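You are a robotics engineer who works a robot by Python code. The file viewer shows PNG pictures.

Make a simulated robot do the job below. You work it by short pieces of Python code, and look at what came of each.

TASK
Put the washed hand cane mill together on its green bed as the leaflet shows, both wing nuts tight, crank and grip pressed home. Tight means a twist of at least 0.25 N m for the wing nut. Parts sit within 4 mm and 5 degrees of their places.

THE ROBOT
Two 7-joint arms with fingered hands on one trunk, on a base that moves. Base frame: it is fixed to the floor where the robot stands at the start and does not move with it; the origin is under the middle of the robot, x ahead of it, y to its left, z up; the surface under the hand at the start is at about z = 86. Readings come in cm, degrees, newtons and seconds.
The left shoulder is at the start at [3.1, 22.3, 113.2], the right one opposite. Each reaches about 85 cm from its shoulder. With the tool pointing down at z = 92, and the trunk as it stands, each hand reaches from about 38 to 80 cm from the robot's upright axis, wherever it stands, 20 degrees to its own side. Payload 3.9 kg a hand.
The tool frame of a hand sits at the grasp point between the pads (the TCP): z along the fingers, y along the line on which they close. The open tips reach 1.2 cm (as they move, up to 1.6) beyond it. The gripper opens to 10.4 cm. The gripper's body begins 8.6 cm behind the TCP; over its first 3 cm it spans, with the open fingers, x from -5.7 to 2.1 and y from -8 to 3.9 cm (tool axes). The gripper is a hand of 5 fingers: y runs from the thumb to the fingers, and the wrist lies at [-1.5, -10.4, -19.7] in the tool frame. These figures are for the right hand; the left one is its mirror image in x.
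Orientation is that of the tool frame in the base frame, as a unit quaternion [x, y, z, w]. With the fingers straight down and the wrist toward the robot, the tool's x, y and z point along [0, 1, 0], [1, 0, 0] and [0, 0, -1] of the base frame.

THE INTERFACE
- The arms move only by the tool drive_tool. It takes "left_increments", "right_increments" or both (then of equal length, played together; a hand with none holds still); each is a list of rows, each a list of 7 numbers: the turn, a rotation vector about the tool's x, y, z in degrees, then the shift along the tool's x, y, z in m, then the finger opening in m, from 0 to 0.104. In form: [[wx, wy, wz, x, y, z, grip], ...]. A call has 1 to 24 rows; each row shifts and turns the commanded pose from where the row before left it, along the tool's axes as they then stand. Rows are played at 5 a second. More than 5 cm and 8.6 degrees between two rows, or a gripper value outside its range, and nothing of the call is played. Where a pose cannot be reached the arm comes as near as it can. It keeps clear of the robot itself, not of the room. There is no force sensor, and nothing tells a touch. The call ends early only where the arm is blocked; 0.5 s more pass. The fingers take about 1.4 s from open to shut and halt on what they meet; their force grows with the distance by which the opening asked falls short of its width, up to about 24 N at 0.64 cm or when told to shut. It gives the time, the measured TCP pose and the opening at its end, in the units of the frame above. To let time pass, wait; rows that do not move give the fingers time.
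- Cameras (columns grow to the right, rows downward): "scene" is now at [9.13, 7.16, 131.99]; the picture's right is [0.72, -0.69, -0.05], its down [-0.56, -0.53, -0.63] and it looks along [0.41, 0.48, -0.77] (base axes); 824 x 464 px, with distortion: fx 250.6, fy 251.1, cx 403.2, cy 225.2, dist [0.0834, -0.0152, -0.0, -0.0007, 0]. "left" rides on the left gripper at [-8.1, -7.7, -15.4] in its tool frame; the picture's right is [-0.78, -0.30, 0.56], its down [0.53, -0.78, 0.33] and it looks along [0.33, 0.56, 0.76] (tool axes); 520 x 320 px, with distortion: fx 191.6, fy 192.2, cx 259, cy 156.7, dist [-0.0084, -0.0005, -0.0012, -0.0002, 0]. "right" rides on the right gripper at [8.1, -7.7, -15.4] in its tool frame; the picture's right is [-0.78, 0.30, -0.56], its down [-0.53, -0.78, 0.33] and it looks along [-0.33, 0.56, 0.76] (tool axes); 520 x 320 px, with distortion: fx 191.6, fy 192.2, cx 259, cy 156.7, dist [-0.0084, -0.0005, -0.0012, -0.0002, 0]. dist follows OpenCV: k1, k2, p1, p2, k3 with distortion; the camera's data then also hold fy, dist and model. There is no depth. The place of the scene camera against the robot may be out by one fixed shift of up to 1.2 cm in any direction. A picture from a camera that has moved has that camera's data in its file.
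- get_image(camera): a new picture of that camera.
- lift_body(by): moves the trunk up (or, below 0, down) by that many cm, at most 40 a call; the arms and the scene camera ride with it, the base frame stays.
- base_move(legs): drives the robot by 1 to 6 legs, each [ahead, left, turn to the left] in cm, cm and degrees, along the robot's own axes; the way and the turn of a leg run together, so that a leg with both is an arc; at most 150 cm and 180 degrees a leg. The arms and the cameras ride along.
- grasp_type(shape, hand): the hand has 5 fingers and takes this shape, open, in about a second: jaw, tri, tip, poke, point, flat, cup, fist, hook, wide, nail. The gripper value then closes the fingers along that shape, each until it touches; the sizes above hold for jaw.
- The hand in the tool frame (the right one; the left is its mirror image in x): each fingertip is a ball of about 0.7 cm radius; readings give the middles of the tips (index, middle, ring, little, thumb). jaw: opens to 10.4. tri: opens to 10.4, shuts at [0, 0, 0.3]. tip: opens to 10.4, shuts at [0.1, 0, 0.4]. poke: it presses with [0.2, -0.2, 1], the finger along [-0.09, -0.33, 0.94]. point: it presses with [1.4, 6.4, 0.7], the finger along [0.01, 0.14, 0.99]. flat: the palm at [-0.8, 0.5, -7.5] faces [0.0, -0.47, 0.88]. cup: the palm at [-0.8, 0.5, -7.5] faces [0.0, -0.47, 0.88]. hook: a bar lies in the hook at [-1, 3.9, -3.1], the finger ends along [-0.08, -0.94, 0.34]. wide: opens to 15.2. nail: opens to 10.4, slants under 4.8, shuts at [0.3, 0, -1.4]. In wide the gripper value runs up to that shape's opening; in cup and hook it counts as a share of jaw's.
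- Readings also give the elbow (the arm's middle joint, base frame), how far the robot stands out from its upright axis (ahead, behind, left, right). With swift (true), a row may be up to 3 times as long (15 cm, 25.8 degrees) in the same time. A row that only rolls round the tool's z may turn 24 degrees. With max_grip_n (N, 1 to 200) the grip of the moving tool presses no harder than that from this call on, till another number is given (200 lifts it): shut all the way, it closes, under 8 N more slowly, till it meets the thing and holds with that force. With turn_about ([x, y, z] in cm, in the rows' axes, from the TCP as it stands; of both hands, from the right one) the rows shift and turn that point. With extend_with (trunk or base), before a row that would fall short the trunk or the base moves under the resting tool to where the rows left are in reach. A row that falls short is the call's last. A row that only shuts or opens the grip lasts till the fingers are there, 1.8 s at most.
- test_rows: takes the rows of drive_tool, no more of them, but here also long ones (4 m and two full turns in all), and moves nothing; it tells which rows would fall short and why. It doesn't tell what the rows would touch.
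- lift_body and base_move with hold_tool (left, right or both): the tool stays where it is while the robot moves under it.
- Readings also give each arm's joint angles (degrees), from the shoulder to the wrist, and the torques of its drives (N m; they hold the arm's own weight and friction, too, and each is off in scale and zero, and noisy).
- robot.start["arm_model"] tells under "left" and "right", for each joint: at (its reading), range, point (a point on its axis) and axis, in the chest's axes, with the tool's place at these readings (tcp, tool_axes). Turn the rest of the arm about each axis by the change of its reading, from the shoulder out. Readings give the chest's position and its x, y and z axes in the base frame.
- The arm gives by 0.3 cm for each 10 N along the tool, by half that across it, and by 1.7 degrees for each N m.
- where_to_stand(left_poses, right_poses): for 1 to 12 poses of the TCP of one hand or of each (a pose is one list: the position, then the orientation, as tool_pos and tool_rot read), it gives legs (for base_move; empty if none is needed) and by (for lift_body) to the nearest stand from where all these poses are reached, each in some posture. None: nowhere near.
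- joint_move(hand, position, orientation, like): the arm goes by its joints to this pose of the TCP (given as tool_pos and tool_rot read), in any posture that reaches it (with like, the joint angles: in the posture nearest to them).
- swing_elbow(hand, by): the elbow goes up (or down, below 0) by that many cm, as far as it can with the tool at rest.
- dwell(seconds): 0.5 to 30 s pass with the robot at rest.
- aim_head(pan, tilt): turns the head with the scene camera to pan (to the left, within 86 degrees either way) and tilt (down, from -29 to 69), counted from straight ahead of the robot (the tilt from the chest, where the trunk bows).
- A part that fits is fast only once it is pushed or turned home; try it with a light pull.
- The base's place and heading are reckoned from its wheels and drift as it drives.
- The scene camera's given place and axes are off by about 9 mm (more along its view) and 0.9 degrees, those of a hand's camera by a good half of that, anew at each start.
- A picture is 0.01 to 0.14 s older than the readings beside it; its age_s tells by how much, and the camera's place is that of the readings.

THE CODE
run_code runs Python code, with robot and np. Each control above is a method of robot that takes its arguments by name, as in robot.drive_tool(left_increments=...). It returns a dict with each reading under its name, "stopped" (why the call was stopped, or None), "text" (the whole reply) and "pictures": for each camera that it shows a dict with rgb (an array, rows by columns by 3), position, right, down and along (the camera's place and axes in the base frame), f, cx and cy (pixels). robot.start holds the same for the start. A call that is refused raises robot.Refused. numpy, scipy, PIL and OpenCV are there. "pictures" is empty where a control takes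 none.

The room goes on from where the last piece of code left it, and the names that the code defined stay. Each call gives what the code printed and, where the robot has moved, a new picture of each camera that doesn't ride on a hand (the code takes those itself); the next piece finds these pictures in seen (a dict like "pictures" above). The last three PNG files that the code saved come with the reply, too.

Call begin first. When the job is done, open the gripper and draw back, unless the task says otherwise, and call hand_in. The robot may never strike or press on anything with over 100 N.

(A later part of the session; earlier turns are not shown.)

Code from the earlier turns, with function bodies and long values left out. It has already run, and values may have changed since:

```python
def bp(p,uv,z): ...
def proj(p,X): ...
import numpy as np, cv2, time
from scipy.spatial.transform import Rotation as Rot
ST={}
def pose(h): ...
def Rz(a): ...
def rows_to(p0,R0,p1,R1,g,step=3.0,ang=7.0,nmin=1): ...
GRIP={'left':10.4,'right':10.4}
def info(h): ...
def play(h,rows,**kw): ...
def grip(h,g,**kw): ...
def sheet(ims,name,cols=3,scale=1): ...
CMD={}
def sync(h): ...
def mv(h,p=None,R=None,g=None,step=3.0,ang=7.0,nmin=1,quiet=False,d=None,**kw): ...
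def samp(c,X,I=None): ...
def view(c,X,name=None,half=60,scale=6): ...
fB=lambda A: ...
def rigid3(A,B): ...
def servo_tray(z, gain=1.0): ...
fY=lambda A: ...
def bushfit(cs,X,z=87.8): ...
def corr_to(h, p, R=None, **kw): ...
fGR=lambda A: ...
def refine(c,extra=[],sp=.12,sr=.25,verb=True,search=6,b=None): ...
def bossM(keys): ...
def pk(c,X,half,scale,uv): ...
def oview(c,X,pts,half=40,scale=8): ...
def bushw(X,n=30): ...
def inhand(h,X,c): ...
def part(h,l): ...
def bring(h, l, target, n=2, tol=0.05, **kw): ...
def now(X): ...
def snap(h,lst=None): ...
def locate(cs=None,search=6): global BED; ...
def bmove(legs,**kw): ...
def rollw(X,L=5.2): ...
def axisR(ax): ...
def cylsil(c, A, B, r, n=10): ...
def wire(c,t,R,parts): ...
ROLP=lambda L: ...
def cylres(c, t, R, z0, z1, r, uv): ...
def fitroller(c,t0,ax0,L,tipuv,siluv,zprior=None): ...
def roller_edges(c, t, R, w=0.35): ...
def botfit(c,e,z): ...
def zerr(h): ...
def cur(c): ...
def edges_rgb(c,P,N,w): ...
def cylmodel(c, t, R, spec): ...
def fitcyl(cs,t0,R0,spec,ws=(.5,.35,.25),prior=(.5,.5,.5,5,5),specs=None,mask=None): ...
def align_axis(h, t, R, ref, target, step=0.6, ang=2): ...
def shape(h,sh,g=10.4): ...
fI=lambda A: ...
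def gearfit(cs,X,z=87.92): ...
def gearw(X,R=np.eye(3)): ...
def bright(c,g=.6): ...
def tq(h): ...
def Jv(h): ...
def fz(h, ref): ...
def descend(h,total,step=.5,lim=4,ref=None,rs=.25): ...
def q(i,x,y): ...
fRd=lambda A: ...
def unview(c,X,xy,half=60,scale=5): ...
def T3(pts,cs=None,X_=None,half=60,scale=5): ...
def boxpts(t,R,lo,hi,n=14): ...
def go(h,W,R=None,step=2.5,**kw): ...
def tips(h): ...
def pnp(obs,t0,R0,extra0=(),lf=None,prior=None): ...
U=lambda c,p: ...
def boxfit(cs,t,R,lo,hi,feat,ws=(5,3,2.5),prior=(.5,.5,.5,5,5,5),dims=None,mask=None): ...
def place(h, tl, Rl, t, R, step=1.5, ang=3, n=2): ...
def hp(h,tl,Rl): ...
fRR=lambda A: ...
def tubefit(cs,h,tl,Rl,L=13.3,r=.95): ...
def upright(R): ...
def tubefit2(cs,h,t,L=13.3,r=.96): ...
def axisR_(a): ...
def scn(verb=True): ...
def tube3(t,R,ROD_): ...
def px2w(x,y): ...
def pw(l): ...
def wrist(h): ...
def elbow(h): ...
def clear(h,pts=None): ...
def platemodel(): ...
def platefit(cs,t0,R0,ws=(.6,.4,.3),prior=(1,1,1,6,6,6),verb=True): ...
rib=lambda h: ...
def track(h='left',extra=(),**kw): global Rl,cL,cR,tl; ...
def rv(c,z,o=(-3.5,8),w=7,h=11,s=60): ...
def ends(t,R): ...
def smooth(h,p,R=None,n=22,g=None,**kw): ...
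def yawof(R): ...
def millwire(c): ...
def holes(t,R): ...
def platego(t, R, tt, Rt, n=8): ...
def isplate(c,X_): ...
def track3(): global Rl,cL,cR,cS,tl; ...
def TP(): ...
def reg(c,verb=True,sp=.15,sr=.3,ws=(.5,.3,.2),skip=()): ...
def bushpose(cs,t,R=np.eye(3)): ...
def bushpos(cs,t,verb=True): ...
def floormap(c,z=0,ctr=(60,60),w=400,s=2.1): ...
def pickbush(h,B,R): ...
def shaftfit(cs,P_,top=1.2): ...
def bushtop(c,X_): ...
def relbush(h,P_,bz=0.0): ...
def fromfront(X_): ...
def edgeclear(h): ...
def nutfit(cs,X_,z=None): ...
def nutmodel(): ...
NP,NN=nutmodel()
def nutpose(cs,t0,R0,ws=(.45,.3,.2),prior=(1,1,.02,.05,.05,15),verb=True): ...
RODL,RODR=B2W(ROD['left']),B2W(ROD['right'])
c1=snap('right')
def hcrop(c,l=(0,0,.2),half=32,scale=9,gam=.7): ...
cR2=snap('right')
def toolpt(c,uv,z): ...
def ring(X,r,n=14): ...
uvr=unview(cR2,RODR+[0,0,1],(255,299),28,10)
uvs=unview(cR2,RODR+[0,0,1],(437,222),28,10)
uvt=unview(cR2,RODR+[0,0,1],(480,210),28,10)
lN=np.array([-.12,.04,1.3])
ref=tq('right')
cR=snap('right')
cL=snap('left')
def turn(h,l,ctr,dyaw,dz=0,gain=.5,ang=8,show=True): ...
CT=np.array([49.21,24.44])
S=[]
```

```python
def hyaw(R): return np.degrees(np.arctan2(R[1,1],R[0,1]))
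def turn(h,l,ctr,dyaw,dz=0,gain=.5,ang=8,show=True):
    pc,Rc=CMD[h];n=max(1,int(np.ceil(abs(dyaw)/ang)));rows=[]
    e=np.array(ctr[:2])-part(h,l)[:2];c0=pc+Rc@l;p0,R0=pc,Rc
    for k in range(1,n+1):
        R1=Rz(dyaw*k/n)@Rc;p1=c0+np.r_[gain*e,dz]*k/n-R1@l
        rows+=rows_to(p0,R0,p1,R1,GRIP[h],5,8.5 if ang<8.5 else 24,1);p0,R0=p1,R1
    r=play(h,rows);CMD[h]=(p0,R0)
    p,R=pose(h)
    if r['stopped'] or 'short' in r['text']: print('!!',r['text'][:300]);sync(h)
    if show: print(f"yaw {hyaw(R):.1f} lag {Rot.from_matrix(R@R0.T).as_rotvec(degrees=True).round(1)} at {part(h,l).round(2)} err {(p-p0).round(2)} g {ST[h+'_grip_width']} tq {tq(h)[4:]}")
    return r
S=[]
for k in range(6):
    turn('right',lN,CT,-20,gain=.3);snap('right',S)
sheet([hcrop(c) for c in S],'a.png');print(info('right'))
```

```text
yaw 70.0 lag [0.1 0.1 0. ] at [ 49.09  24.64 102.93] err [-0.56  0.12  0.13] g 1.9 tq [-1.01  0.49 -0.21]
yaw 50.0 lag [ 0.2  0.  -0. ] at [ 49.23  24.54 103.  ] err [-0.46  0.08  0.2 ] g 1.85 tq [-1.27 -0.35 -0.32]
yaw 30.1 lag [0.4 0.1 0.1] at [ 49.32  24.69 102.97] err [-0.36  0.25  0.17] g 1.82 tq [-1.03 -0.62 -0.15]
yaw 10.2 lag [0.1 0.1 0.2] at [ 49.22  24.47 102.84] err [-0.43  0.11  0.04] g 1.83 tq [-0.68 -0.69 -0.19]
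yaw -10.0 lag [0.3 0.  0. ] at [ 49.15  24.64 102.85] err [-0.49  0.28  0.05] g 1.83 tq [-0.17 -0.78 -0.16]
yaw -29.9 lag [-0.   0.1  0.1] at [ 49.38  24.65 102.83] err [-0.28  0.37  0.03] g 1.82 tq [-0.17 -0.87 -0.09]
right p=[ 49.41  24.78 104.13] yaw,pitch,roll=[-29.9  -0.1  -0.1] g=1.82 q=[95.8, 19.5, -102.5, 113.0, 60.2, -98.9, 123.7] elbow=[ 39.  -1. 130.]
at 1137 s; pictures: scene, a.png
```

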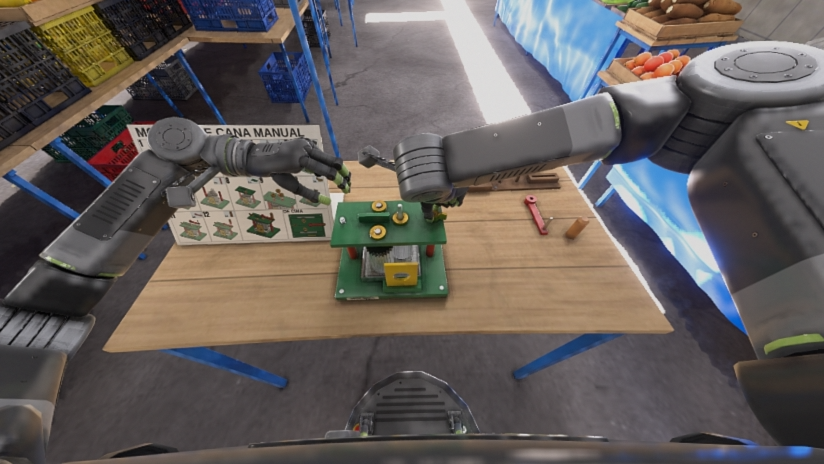

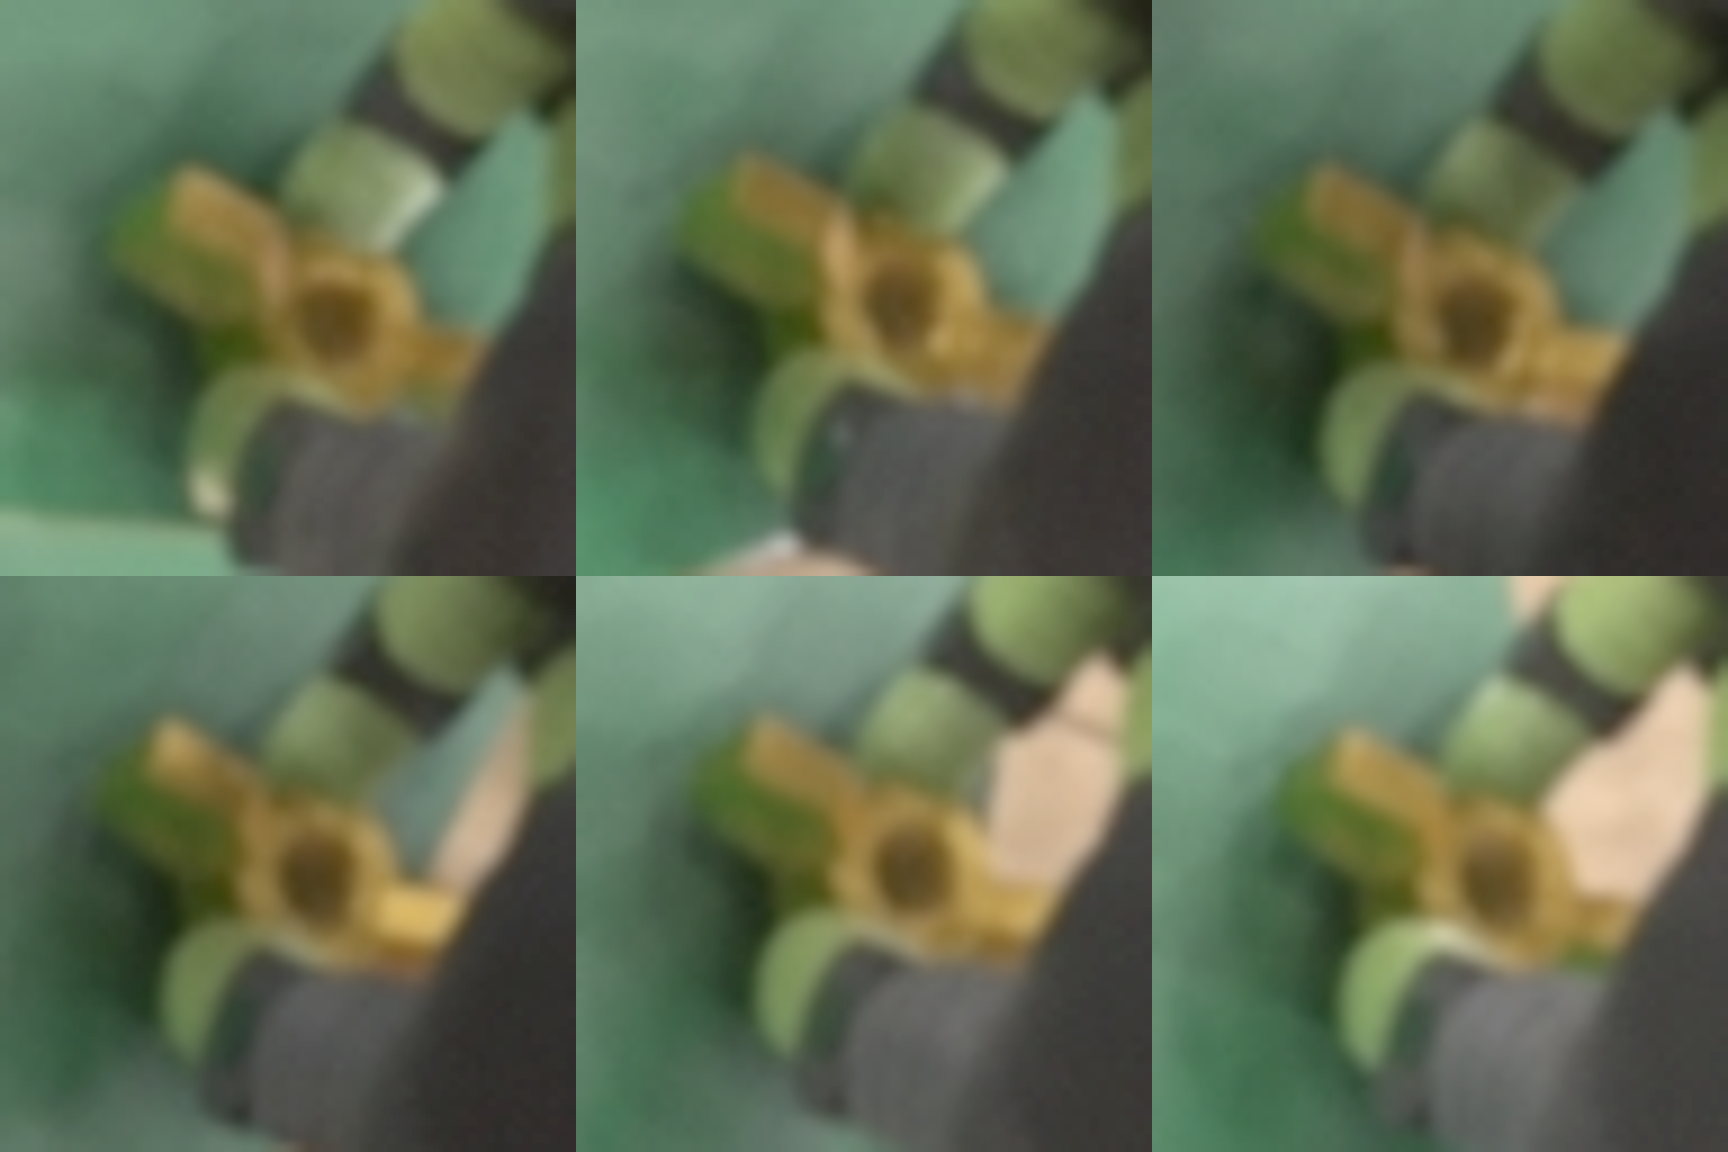

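```python
ref=tq('right');z0=zerr('right')
for k in range(4):
    mv('right',d=[0,0,.17],quiet=True);print(part('right',lN).round(2),'lag',round(zerr('right')-z0,2),'F',round(fz('right',ref),1),ST['right_grip_width'])
    if fz('right',ref)<-9:break
cR=snap('right')
sheet([hcrop(S[-1]),hcrop(cR)],'a.png',cols=2)
```

```text
[ 49.38  24.64 102.87] lag -0.13 F -2.9 1.82
[ 49.49  24.51 103.06] lag -0.11 F -4.5 1.8
[ 49.46  24.5  103.11] lag -0.23 F -5.9 1.77
[ 49.34  24.48 102.93] lag -0.58 F -8.7 1.73
at 1139 s; pictures: scene, a.png
```

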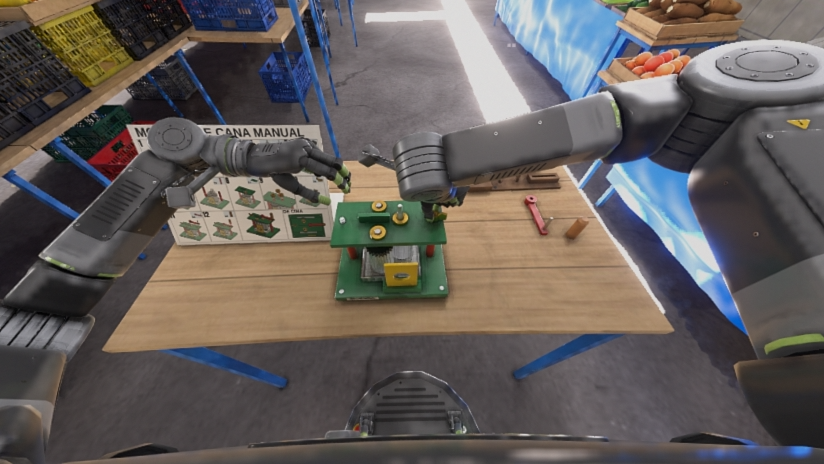

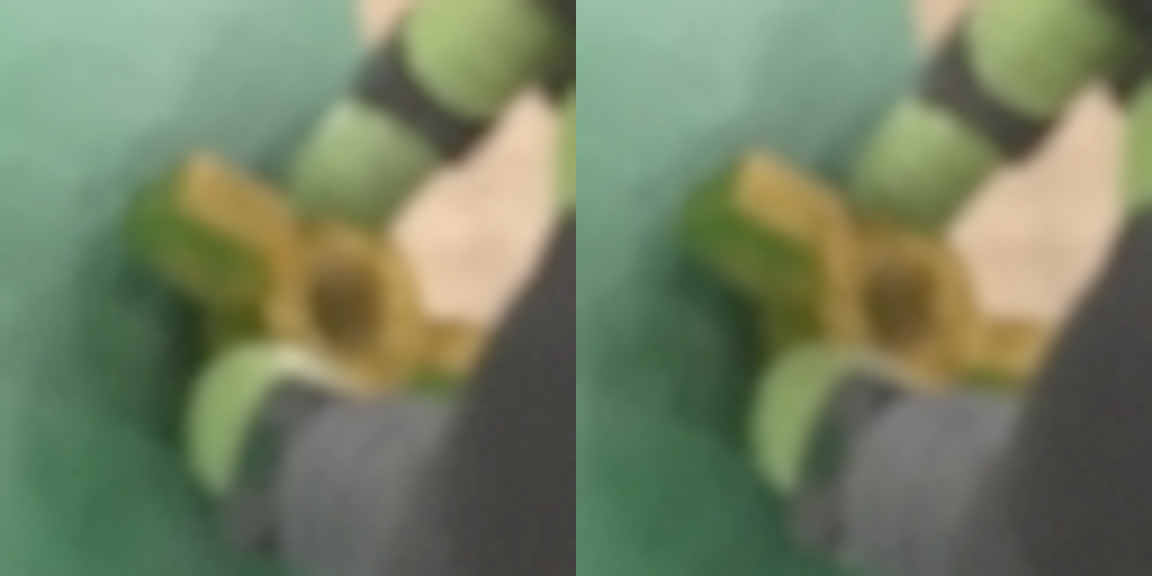

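```python
mv('right',d=[0,0,-.35],quiet=True)
grip('right',3.6)
mv('right',d=[0,0,2.8],step=1.2)
S=[]
snap('right',S)
for k in range(3):
    turn('right',lN,CT,60,gain=.5,ang=20);snap('right',S)
t,R=nutpose(S,np.r_[CT,102.8],Rz(60-90),prior=(1,1,.5,2,2,15))
t,R=nutpose(S,t,R,prior=(1,1,.5,2,2,15))
sheet([oview(c,t+[0,0,1],[NP@R.T+t],half=32,scale=7) for c in S],'a.png',cols=4)
```

```text
right p=[ 49.5   24.43 107.22] yaw,pitch,roll=[-30.1   0.   -0.3] g=3.49 q=[99.0, 20.2, -98.7, 113.4, 64.4, -101.8, 121.5] elbow=[ 39.  -1. 131.] err [-0.19  0.02 -0.01] [-0.3  0.1 -0.1]
yaw 29.6 lag [ 0.  -0.2 -0.4] at [ 49.23  24.31 105.72] err [-0.3  -0.05 -0.21] g 3.49 tq [-0.74  0.24  0.03]
yaw 89.7 lag [ 0.3  0.3 -0.3] at [ 49.21  24.46 105.73] err [-0.3   0.03 -0.2 ] g 3.49 tq [0.3  0.45 0.02]
yaw 149.8 lag [ 0.2  0.3 -0.2] at [ 49.18  24.5  105.64] err [-0.33  0.08 -0.29] g 3.49 tq [ 0.79 -0.01  0.05]
nut [ 49.31  24.44 102.62] wings 63.5 axis [-0.04  0.    1.  ] [54, 43, 51, 53] 0.58
nut [ 49.35  24.44 102.6 ] wings 63.2 axis [-0.06  0.    1.  ] [54, 43, 53, 53] 0.6
at 1146 s; pictures: scene, a.png
```

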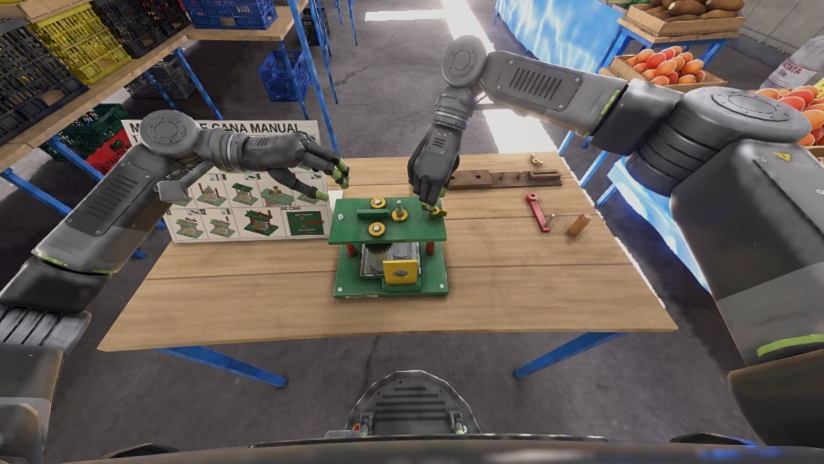

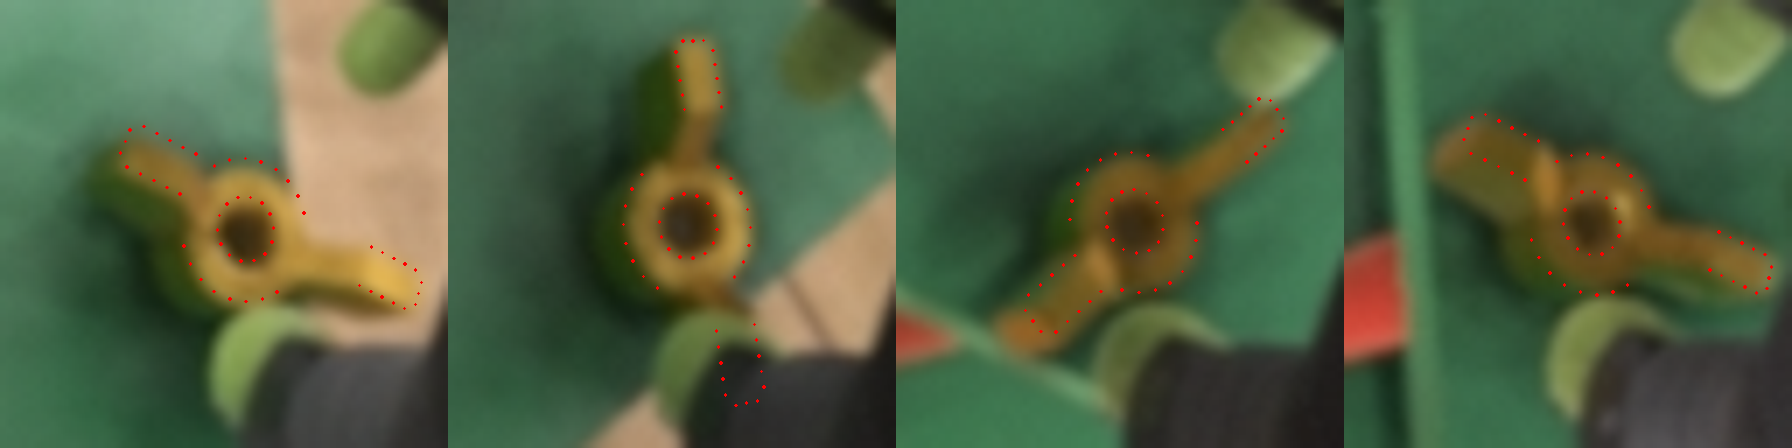

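```python
l0=np.array([0.0,0.03,1.35])
def wingang(c,ctr,zb,a0,span=40):
    # angle of the wings (deg) from the brass colour at wing-top height
    A=c['rgb'].astype('f');br=(A[...,0]-A[...,1])/(A[...,0]+A[...,1]+10)
    best=[]
    for a in np.arange(a0-span,a0+span+.1,1.):
        d=np.array([np.cos(np.radians(a)),np.sin(np.radians(a)),0]);n=np.array([-d[1],d[0],0]);s=0
        for sg in (1,-1):
            P=np.array([np.r_[ctr[:2],zb+2.55]+sg*r*d+o*n for r in (1.8,2.1,2.4) for o in (-.18,0,.18)])
            s+=np.clip(samp(c,P[:,None,:],br.copy())[:,0],-.03,.2).mean()
        best.append((s,a))
    b=np.array(best);w=np.clip(b[:,0]-(b[:,0].max()*.75+b[:,0].min()*.25),0,None)
    return float((w*b[:,1]).sum()/w.sum())
print([round(wingang(c,t,t[2],63),1) for c in S])
def regrasp(h,ctr,zb,yaw,force=16,op=3.6):
    turn(h,l0,ctr,yaw-hyaw(CMD[h][1]),gain=.8,ang=20,show=False)
    mv(h,d=np.r_[0,0,zb+.25-part(h,l0)[2]],step=1.2,quiet=True)
    d=np.r_[ctr[:2],zb]-part(h,l0);mv(h,d=d,quiet=True)
    grip(h,2.7);grip(h,0,max_grip_n=force)
    print('gripped at',part(h,l0).round(2),ST[h+'_grip_width'])
def release(h,op=3.6,up=2.8):
    grip(h,op);mv(h,d=[0,0,up],step=1.4,quiet=True)
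CT=np.array([49.23,24.45])
regrasp('right',CT,102.65,152)
S=[];snap('right',S)
for k in range(4):
    turn('right',l0,CT,-45,dz=-.02,gain=.3);c=snap('right',S)
sheet([hcrop(c,scale=5) for c in S],'a.png',cols=5)
```

```text
[70.2, 83.1, 64.5, 65.6]
gripped at [ 49.15  24.53 102.66] 1.63
yaw 107.2 lag [-0.2  0.4  0.2] at [ 49.16  24.55 102.68] err [-0.3   0.05 -0.11] g 1.48 tq [ 0.7   0.09 -0.03]
yaw 62.0 lag [ 0.1 -0.   0. ] at [ 49.26  24.55 102.64] err [-0.23  0.07 -0.13] g 1.48 tq [-0.22  0.41 -0.01]
yaw 16.9 lag [ 0.2  0.1 -0.1] at [ 49.22  24.51 102.63] err [-0.26  0.06 -0.12] g 1.48 tq [-0.87 -0.1   0.05]
yaw -28.0 lag [-0.3  0.   0. ] at [ 49.16  24.47 102.62] err [-0.32  0.04 -0.11] g 1.48 tq [-0.09 -0.27 -0.16]
at 1159 s; pictures: scene, a.png
```

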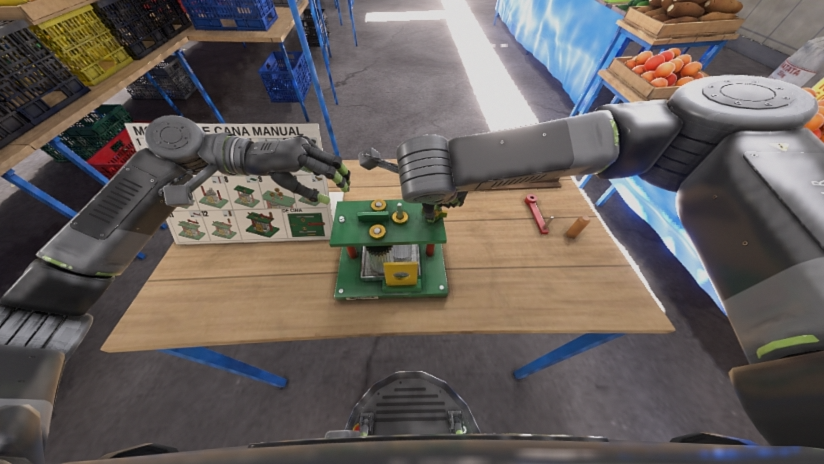

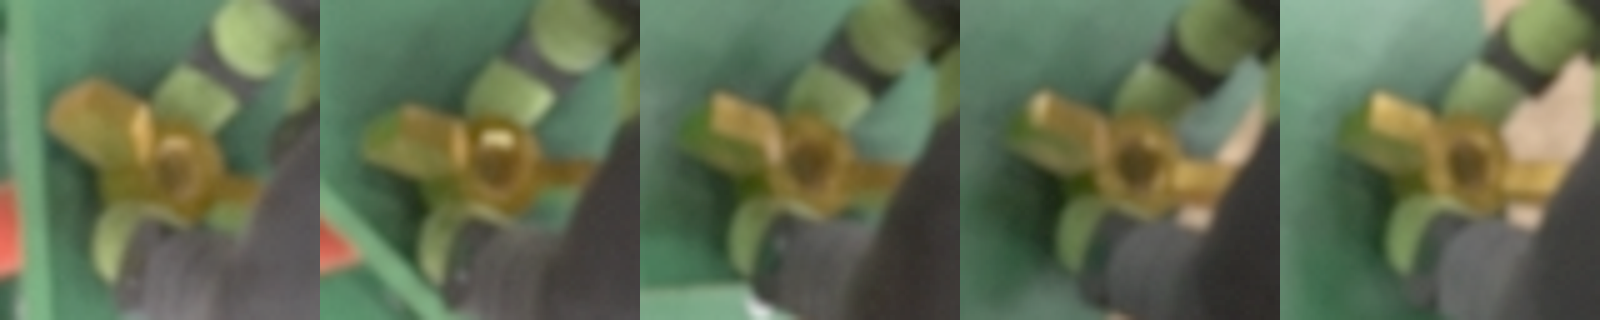

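```python
def back(h,ctr,zb,aw,ytop=150):
    release(h);V=[];y=hyaw(CMD[h][1]);snap(h,V)
    for k in range(3):
        turn(h,l0,ctr,(ytop-y)/3,gain=.5,ang=20,show=False);snap(h,V)
    t,R=nutpose(V,np.r_[ctr[:2],zb],Rz(aw-90),prior=(.3,.3,.5,.05,.05,25),verb=False)
    t,R=nutpose(V,t,R,prior=(.3,.3,.5,.05,.05,25))
    return t,(yawof(R)+90)%180,V,R
t,aw,V,R=back('right',CT,102.55,70)
sheet([oview(c,t+[0,0,1],[NP@R.T+t],half=32,scale=7) for c in V],'a.png',cols=4)
```

```text
nut [ 49.18  24.47 102.64] wings 74.5 axis [-0.  0.  1.] [56, 44, 51, 55] 0.68
at 1165 s; pictures: scene, a.png
```

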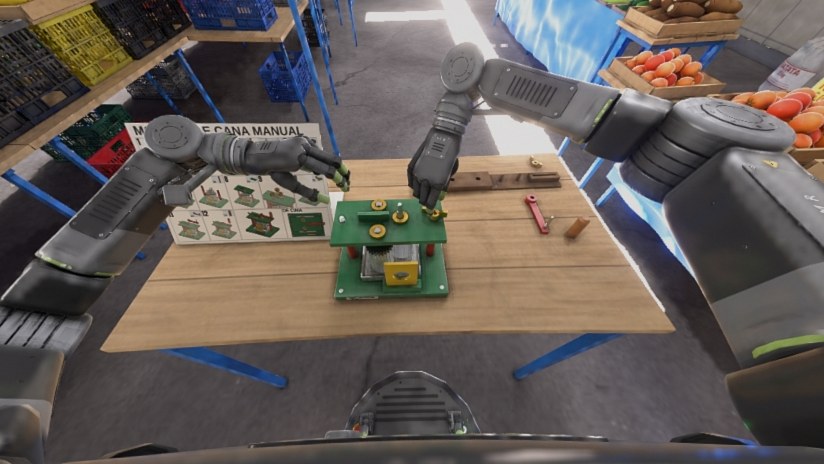

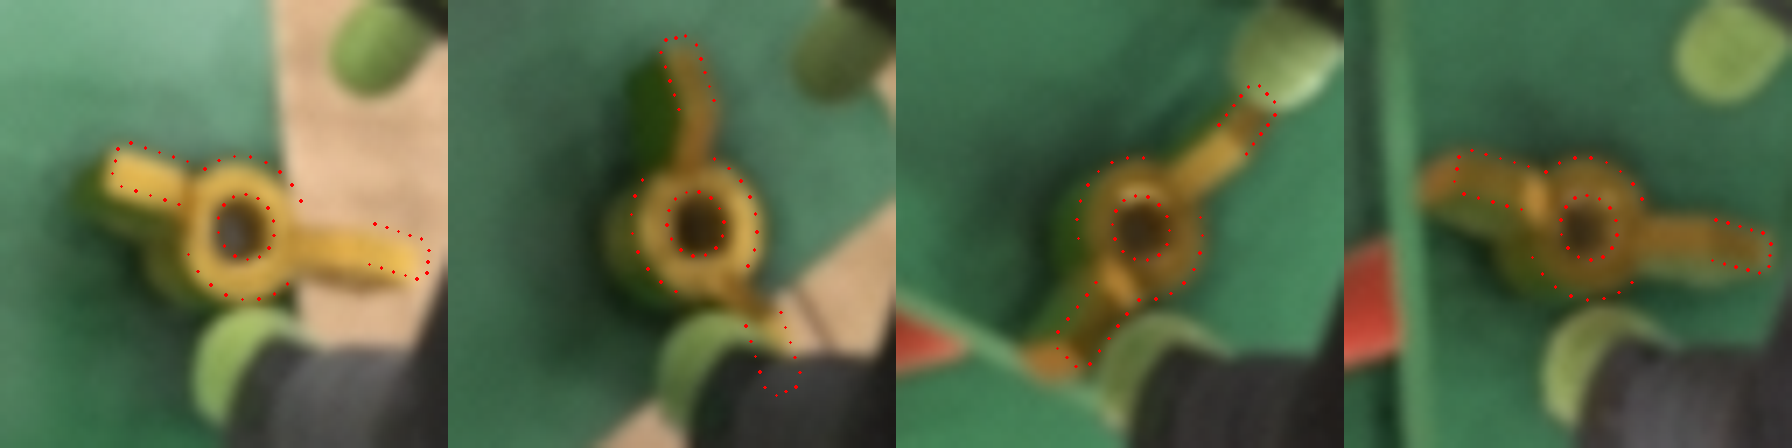

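```python
def stroke(h,ctr,zb,y0,y1,force=16,n=5):
    regrasp(h,ctr,zb,y0,force);S=[];snap(h,S)
    for k in range(n):
        turn(h,l0,ctr,(y1-y0)/n,dz=-.015,gain=.3);snap(h,S)
        lag=Rot.from_matrix(pose(h)[1]@CMD[h][1].T).as_rotvec(degrees=True)[2]
        if lag>.7: print('lag');break
    return S
ims=[]
for i in range(2):
    S=stroke('right',CT,102.55-.07*i,min(aw+90,160),-35)
    ims+=[hcrop(c,scale=4.5) for c in S]
    t,aw,V,R=back('right',CT,t[2]-.07,(hyaw(CMD['right'][1])+97)%180)
sheet(ims,'b.png',cols=6)
sheet([oview(c,t+[0,0,1],[NP@R.T+t],half=32,scale=7) for c in V],'a.png',cols=4)
```

```text
gripped at [ 49.2   24.11 102.43] 1.29
yaw 121.3 lag [-0.   0.2  0.3] at [ 48.98  24.41 102.49] err [-0.5  -0.11 -0.03] g 1.26 tq [-0.04  0.92 -0.26]
yaw 82.4 lag [-0.   0.4  0.4] at [ 48.99  24.68 102.36] err [-0.56  0.14 -0.14] g 1.26 tq [-0.81  0.9  -0.21]
yaw 43.2 lag [-0.1  0.1  0.2] at [ 49.17  24.68 102.45] err [-0.46  0.22 -0.04] g 1.25 tq [-1.21 -0.74 -0.39]
yaw 4.3 lag [0.4 0.  0.3] at [ 49.39  24.83 102.32] err [-0.26  0.42 -0.15] g 1.22 tq [-1.05 -1.1  -0.26]
yaw -34.6 lag [-0.  -0.3  0.4] at [ 49.45  24.49 102.44] err [-0.16  0.21 -0.02] g 1.24 tq [-0.05 -1.51 -0.27]
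nut [ 49.15  24.42 102.63] wings 56.7 axis [-0. -0.  1.] [56, 43, 52, 52] 0.44
gripped at [ 49.28  24.44 102.42] 1.55
yaw 110.2 lag [ 0.1  0.2 -0.1] at [ 49.26  24.5  102.44] err [-0.16  0.05 -0.04] g 1.7 tq [ 0.57  0.39 -0.1 ]
yaw 74.2 lag [0.3 0.1 0.2] at [ 49.28  24.52 102.43] err [-0.13  0.09 -0.04] g 1.59 tq [ 0.1   0.26 -0.02]
yaw 37.7 lag [0.2 0.  0. ] at [ 49.3   24.49 102.49] err [-0.09  0.07  0.04] g 1.49 tq [-0.53 -0.05 -0.08]
yaw 1.2 lag [ 0.   0.  -0.2] at [ 49.33  24.48 102.49] err [-0.05  0.08  0.05] g 1.49 tq [-0.55 -0.6  -0.13]
yaw -35.2 lag [ 0.1 -0.2 -0.2] at [ 49.3   24.45 102.48] err [-0.05  0.06  0.06] g 1.49 tq [ 0.17 -0.93 -0.14]
nut [ 49.22  24.38 102.55] wings 68.1 axis [-0. -0.  1.] [56, 48, 54, 56] 0.46
at 1203 s; pictures: scene, b.png, a.png
```

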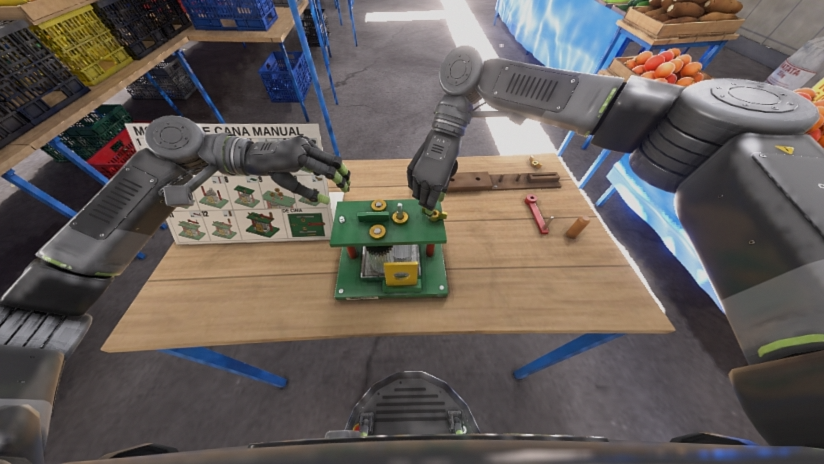

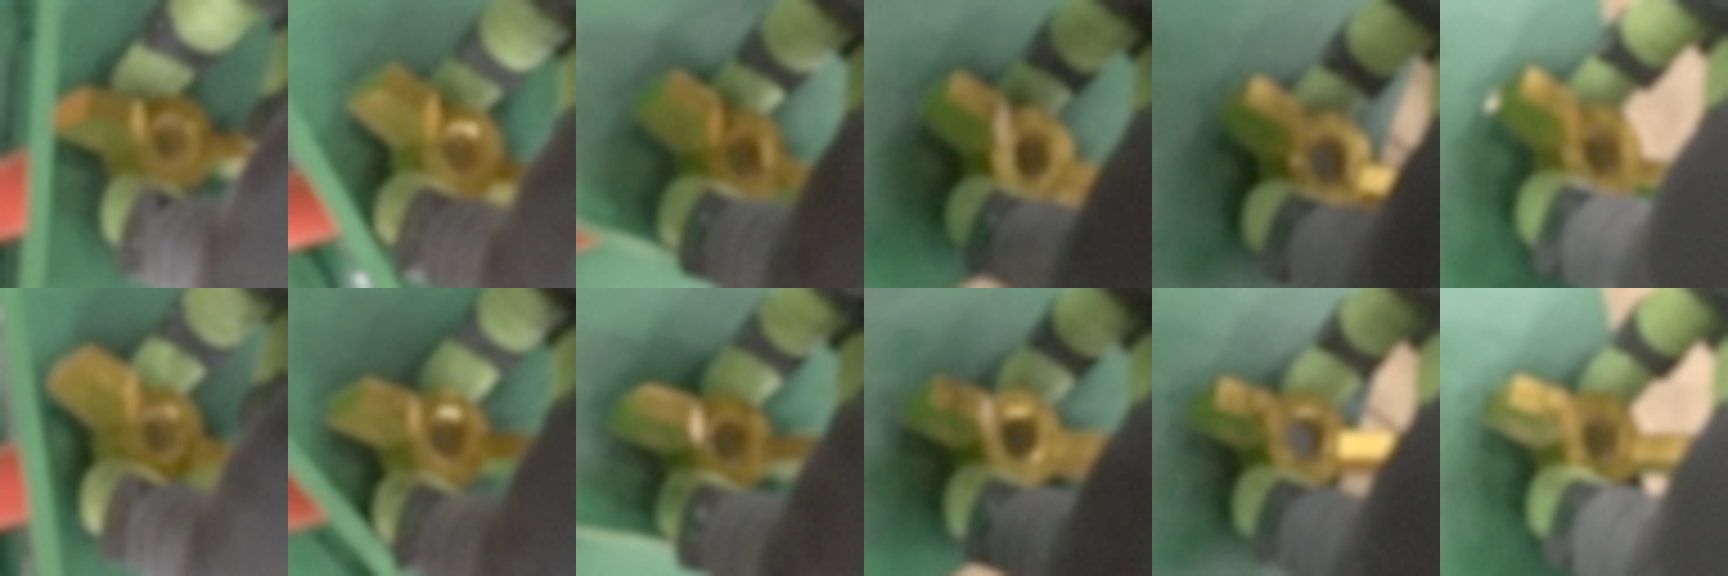

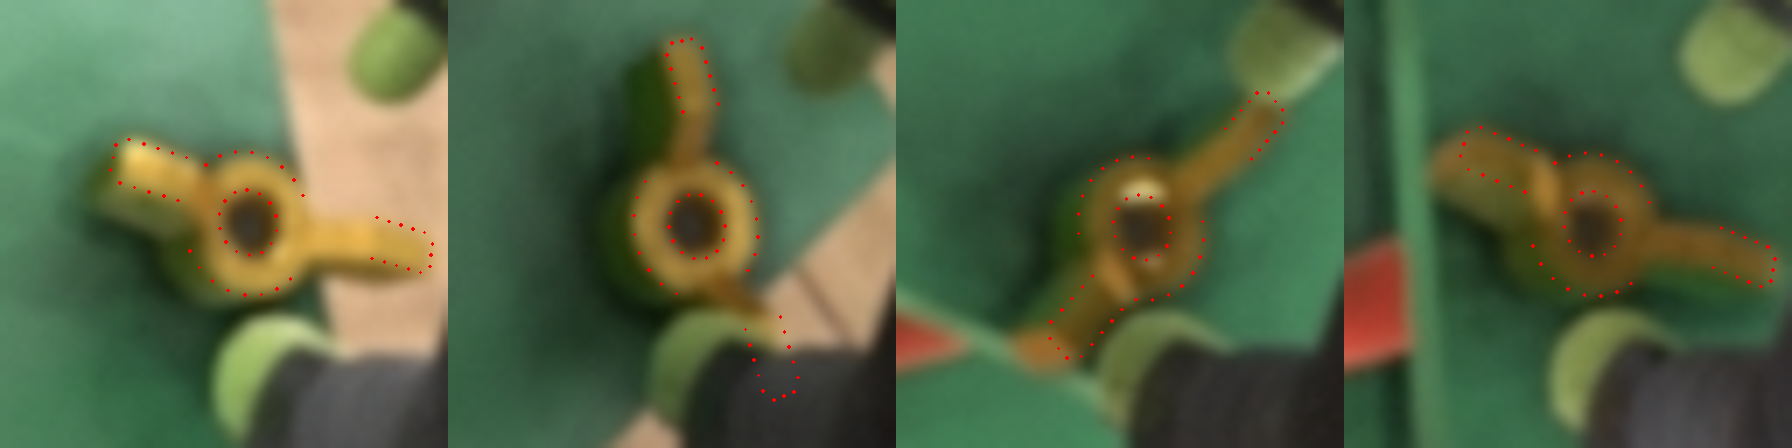

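```python
l0=np.array([0.12,0.03,1.35])
def regrasp(h,ctr,zb,yaw,force=16,op=3.6):
    turn(h,l0,ctr,yaw-hyaw(CMD[h][1]),gain=.8,ang=20,show=False)
    mv(h,d=np.r_[0,0,zb+.6-part(h,l0)[2]],step=1.2,quiet=True)
    d=np.r_[ctr[:2],zb+.3]-part(h,l0);mv(h,d=d*[.7,.7,1],quiet=True)
    d=np.r_[ctr[:2],zb]-part(h,l0);mv(h,d=d*[.5,.5,1],quiet=True)
    grip(h,2.7);grip(h,0,max_grip_n=force)
    print('gripped at',part(h,l0).round(2),ST[h+'_grip_width'])
ims=[]
for i in range(3):
    S=stroke('right',CT,max(t[2]-.1,102.2),min(aw+90,160),-35,force=10)
    ims+=[hcrop(c,scale=4.5) for c in S]
    t,aw,V,R=back('right',CT,t[2]-.07,(hyaw(CMD['right'][1])+97)%180)
    if len(S)<6 or abs((aw-55+90)%180-90)>28: break
sheet(ims,'b.png',cols=6)
sheet([oview(c,t+[0,0,1],[NP@R.T+t],half=32,scale=7) for c in V],'a.png',cols=4)
```

```text
gripped at [ 49.23  24.44 102.34] 1.47
yaw 119.7 lag [0.1 0.2 0.2] at [ 49.23  24.31 102.49] err [-0.27 -0.16  0.04] g 1.44 tq [0.07 0.13 0.01]
yaw 80.8 lag [ 0.2  0.2 -0.1] at [ 49.28  24.37 102.51] err [-0.23 -0.14  0.07] g 1.43 tq [-0.18  0.39  0.  ]
yaw 42.0 lag [ 0.2  0.  -0.2] at [ 49.29  24.45 102.55] err [-0.2  -0.08  0.13] g 1.44 tq [-0.54 -0.03 -0.12]
yaw 3.5 lag [-0.  -0.2 -0.1] at [ 49.23  24.38 102.56] err [-0.25 -0.15  0.15] g 1.39 tq [-0.79  0.    0.08]
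yaw -35.2 lag [ 0.  -0.1 -0.2] at [ 49.2   24.53 102.47] err [-0.28 -0.02  0.08] g 1.4 tq [-0.4  -0.32  0.02]
nut [ 49.21  24.37 102.44] wings 57.0 axis [0. 0. 1.] [40, 31, 32, 31] 0.63
gripped at [ 49.37  24.6  102.27] 1.38
yaw 110.4 lag [ 0.1  0.1 -0.2] at [ 49.21  24.42 102.24] err [-0.22  0.07  0.07] g 1.29 tq [0.36 0.06 0.05]
yaw 74.2 lag [ 0.3  0.3 -0. ] at [ 49.18  24.42 102.35] err [-0.25  0.06  0.2 ] g 1.22 tq [0.4  0.1  0.19]
yaw 37.7 lag [ 0.1  0.1 -0.1] at [ 49.14  24.26 102.3 ] err [-0.31 -0.11  0.16] g 1.29 tq [-0.45  0.03  0.01]
yaw 1.0 lag [-0.1 -0.1 -0.4] at [ 49.23  24.52 102.41] err [-0.25  0.1   0.29] g 1.16 tq [-0.79 -0.23  0.03]
yaw -35.2 lag [ 0.1  0.  -0.2] at [ 49.16  24.55 102.46] err [-0.32  0.15  0.35] g 1.08 tq [-0.3  -0.63  0.02]
nut [ 49.25  24.41 102.36] wings 72.7 axis [-0.  0.  1.] [56, 50, 56, 56] 0.39
gripped at [ 49.22  24.4  102.23] 2.08
yaw 121.0 lag [ 0.2  0.1 -0. ] at [ 49.21  24.47 102.24] err [-0.25  0.06  0.24] g 1.91 tq [ 0.46  0.18 -0.14]
yaw 82.0 lag [ 0.1  0.2 -0. ] at [ 49.07  24.44 102.28] err [-0.4   0.04  0.29] g 1.89 tq [-0.01  0.36 -0.14]
yaw 43.0 lag [-0.1  0.2 -0. ] at [ 49.27  24.47 102.24] err [-0.24  0.07  0.27] g 1.94 tq [-0.78 -0.27 -0.15]
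yaw 3.9 lag [ 0.1 -0.1 -0.1] at [ 49.31  24.47 102.24] err [-0.2   0.07  0.28] g 1.9 tq [-0.95 -0.28 -0.01]
yaw -35.5 lag [-0.1 -0.  -0.5] at [ 49.15  24.51 102.2 ] err [-0.33  0.13  0.26] g 1.87 tq [ 0.4  -0.36 -0.21]
nut [ 49.27  24.45 102.31] wings 72.2 axis [-0.  0.  1.] [56, 50, 44, 55] 0.6
at 1264 s; pictures: scene, b.png, a.png
```

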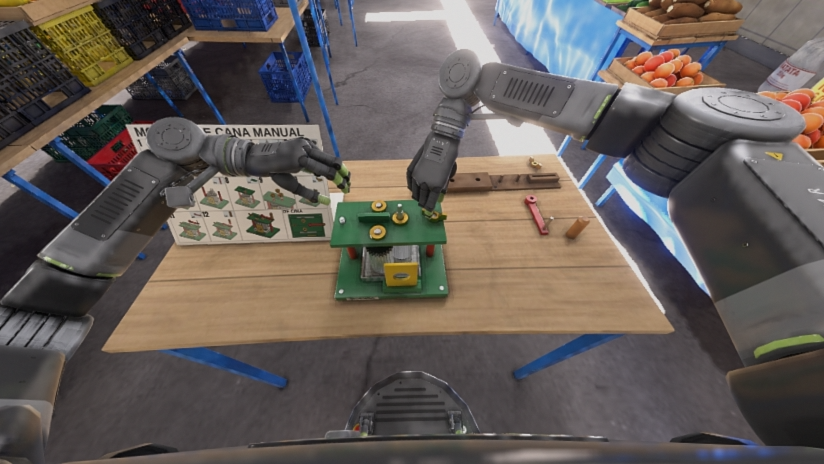

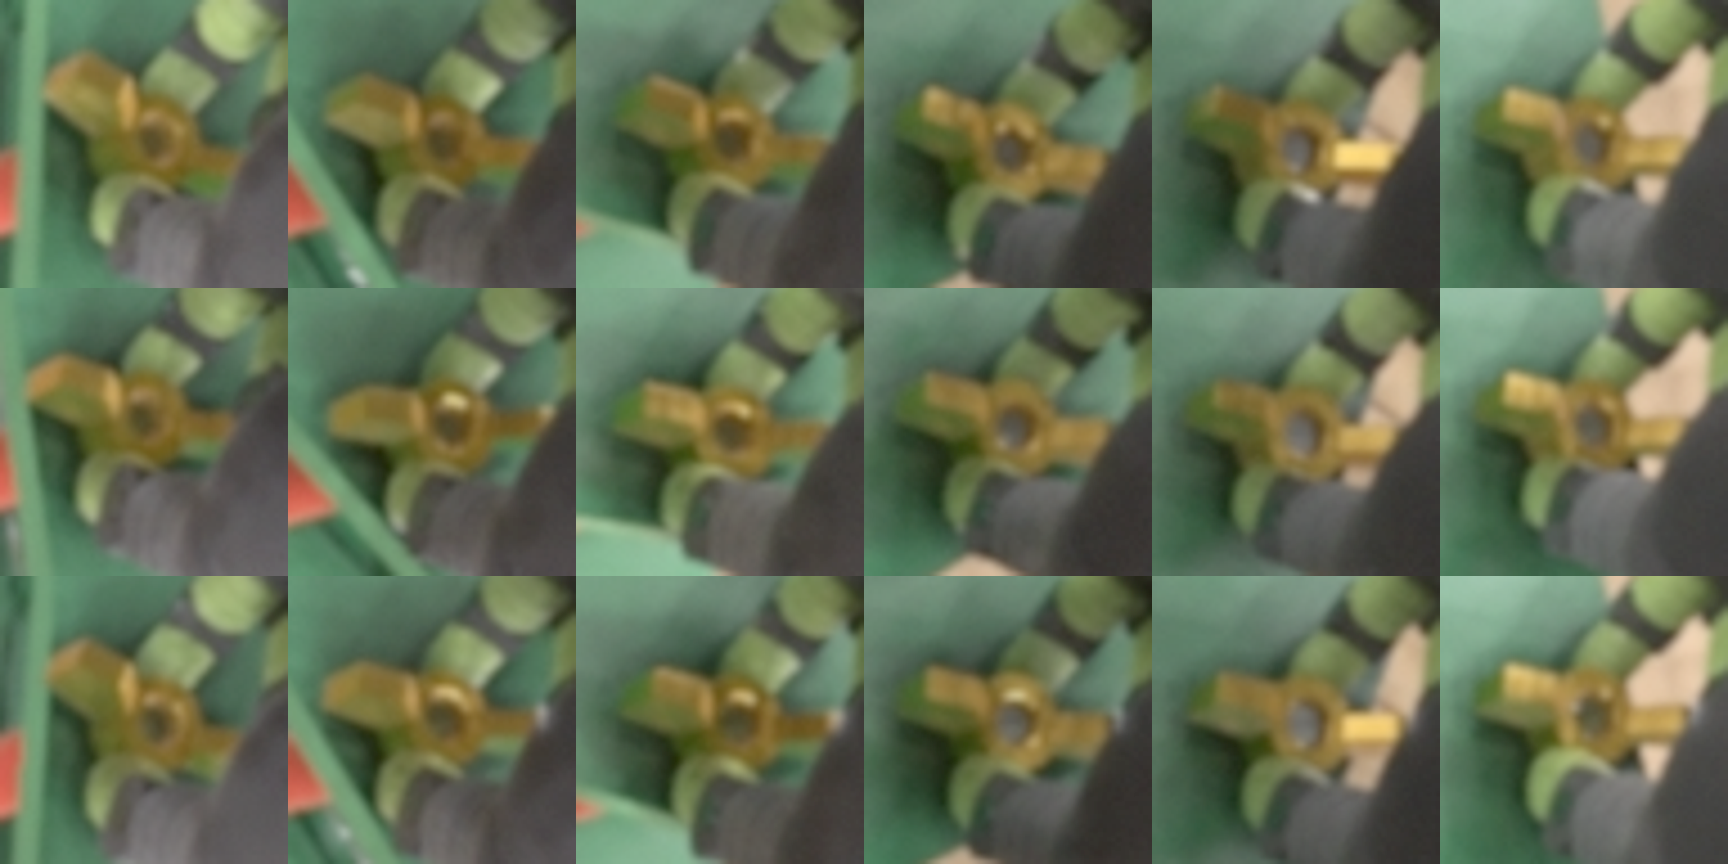

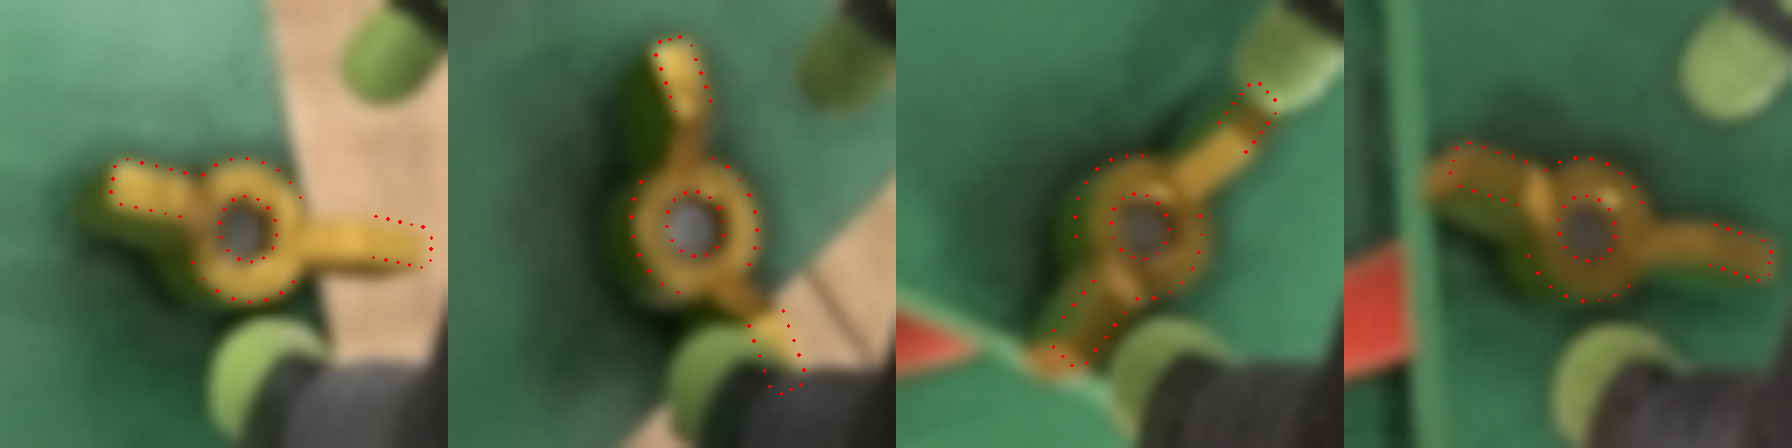

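```python
regrasp('right',CT,102.35,160,force=10);tips('right')
S=[];snap('right',S)
for k in range(8):
    turn('right',l0,CT,-195/8,gain=.3);snap('right',S)
    lag=Rot.from_matrix(pose('right')[1]@CMD['right'][1].T).as_rotvec(degrees=True)[2]
    if lag>.6: break
tips('right')
sheet([hcrop(c,scale=5.5) for c in S],'b.png',cols=5)
```

```text
gripped at [ 49.26  24.4  102.38] 1.66
[[-0.04, 1.55, 0.43], [-0.73, -0.32, -5.25], [-2.54, -0.64, -5.96], [-3.65, -0.68, -6.62], [0.03, -1.63, 0.29]]
yaw 135.5 lag [-0.2  0.2 -0.1] at [ 49.22  24.38 102.35] err [-0.24 -0.02  0.2 ] g 1.67 tq [ 0.39  0.33 -0.07]
yaw 111.3 lag [-0.   0.3  0.1] at [ 49.24  24.45 102.35] err [-0.22  0.03  0.2 ] g 1.7 tq [ 0.23  0.44 -0.1 ]
yaw 86.7 lag [-0.   0.4 -0.2] at [ 49.25  24.43 102.39] err [-0.21  0.01  0.24] g 1.7 tq [-0.04  0.4   0.01]
yaw 62.3 lag [ 0.   0.4 -0.2] at [ 49.16  24.49 102.4 ] err [-0.29  0.07  0.25] g 1.69 tq [-0.51  0.35 -0.03]
yaw 38.0 lag [ 0.5 -0.1 -0.1] at [ 49.22  24.52 102.42] err [-0.26  0.1   0.27] g 1.68 tq [-0.66 -0.07 -0.18]
yaw 13.7 lag [ 0.1  0.1 -0. ] at [ 49.26  24.51 102.39] err [-0.22  0.12  0.24] g 1.69 tq [-0.93 -0.05  0.02]
yaw -10.7 lag [ 0.2 -0.  -0.1] at [ 49.25  24.41 102.42] err [-0.23  0.03  0.27] g 1.72 tq [-0.37 -0.41 -0.07]
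yaw -35.1 lag [-0.   0.1 -0.1] at [ 49.26  24.4  102.41] err [-0.2   0.02  0.26] g 1.7 tq [-0.27 -0.45 -0.01]
[[0.04, 1.45, 0.33], [-0.79, -0.25, -5.91], [-2.51, -0.51, -6.46], [-3.65, -0.63, -7.01], [-0.04, -1.64, 0.18]]
at 1279 s; pictures: scene, b.png
```

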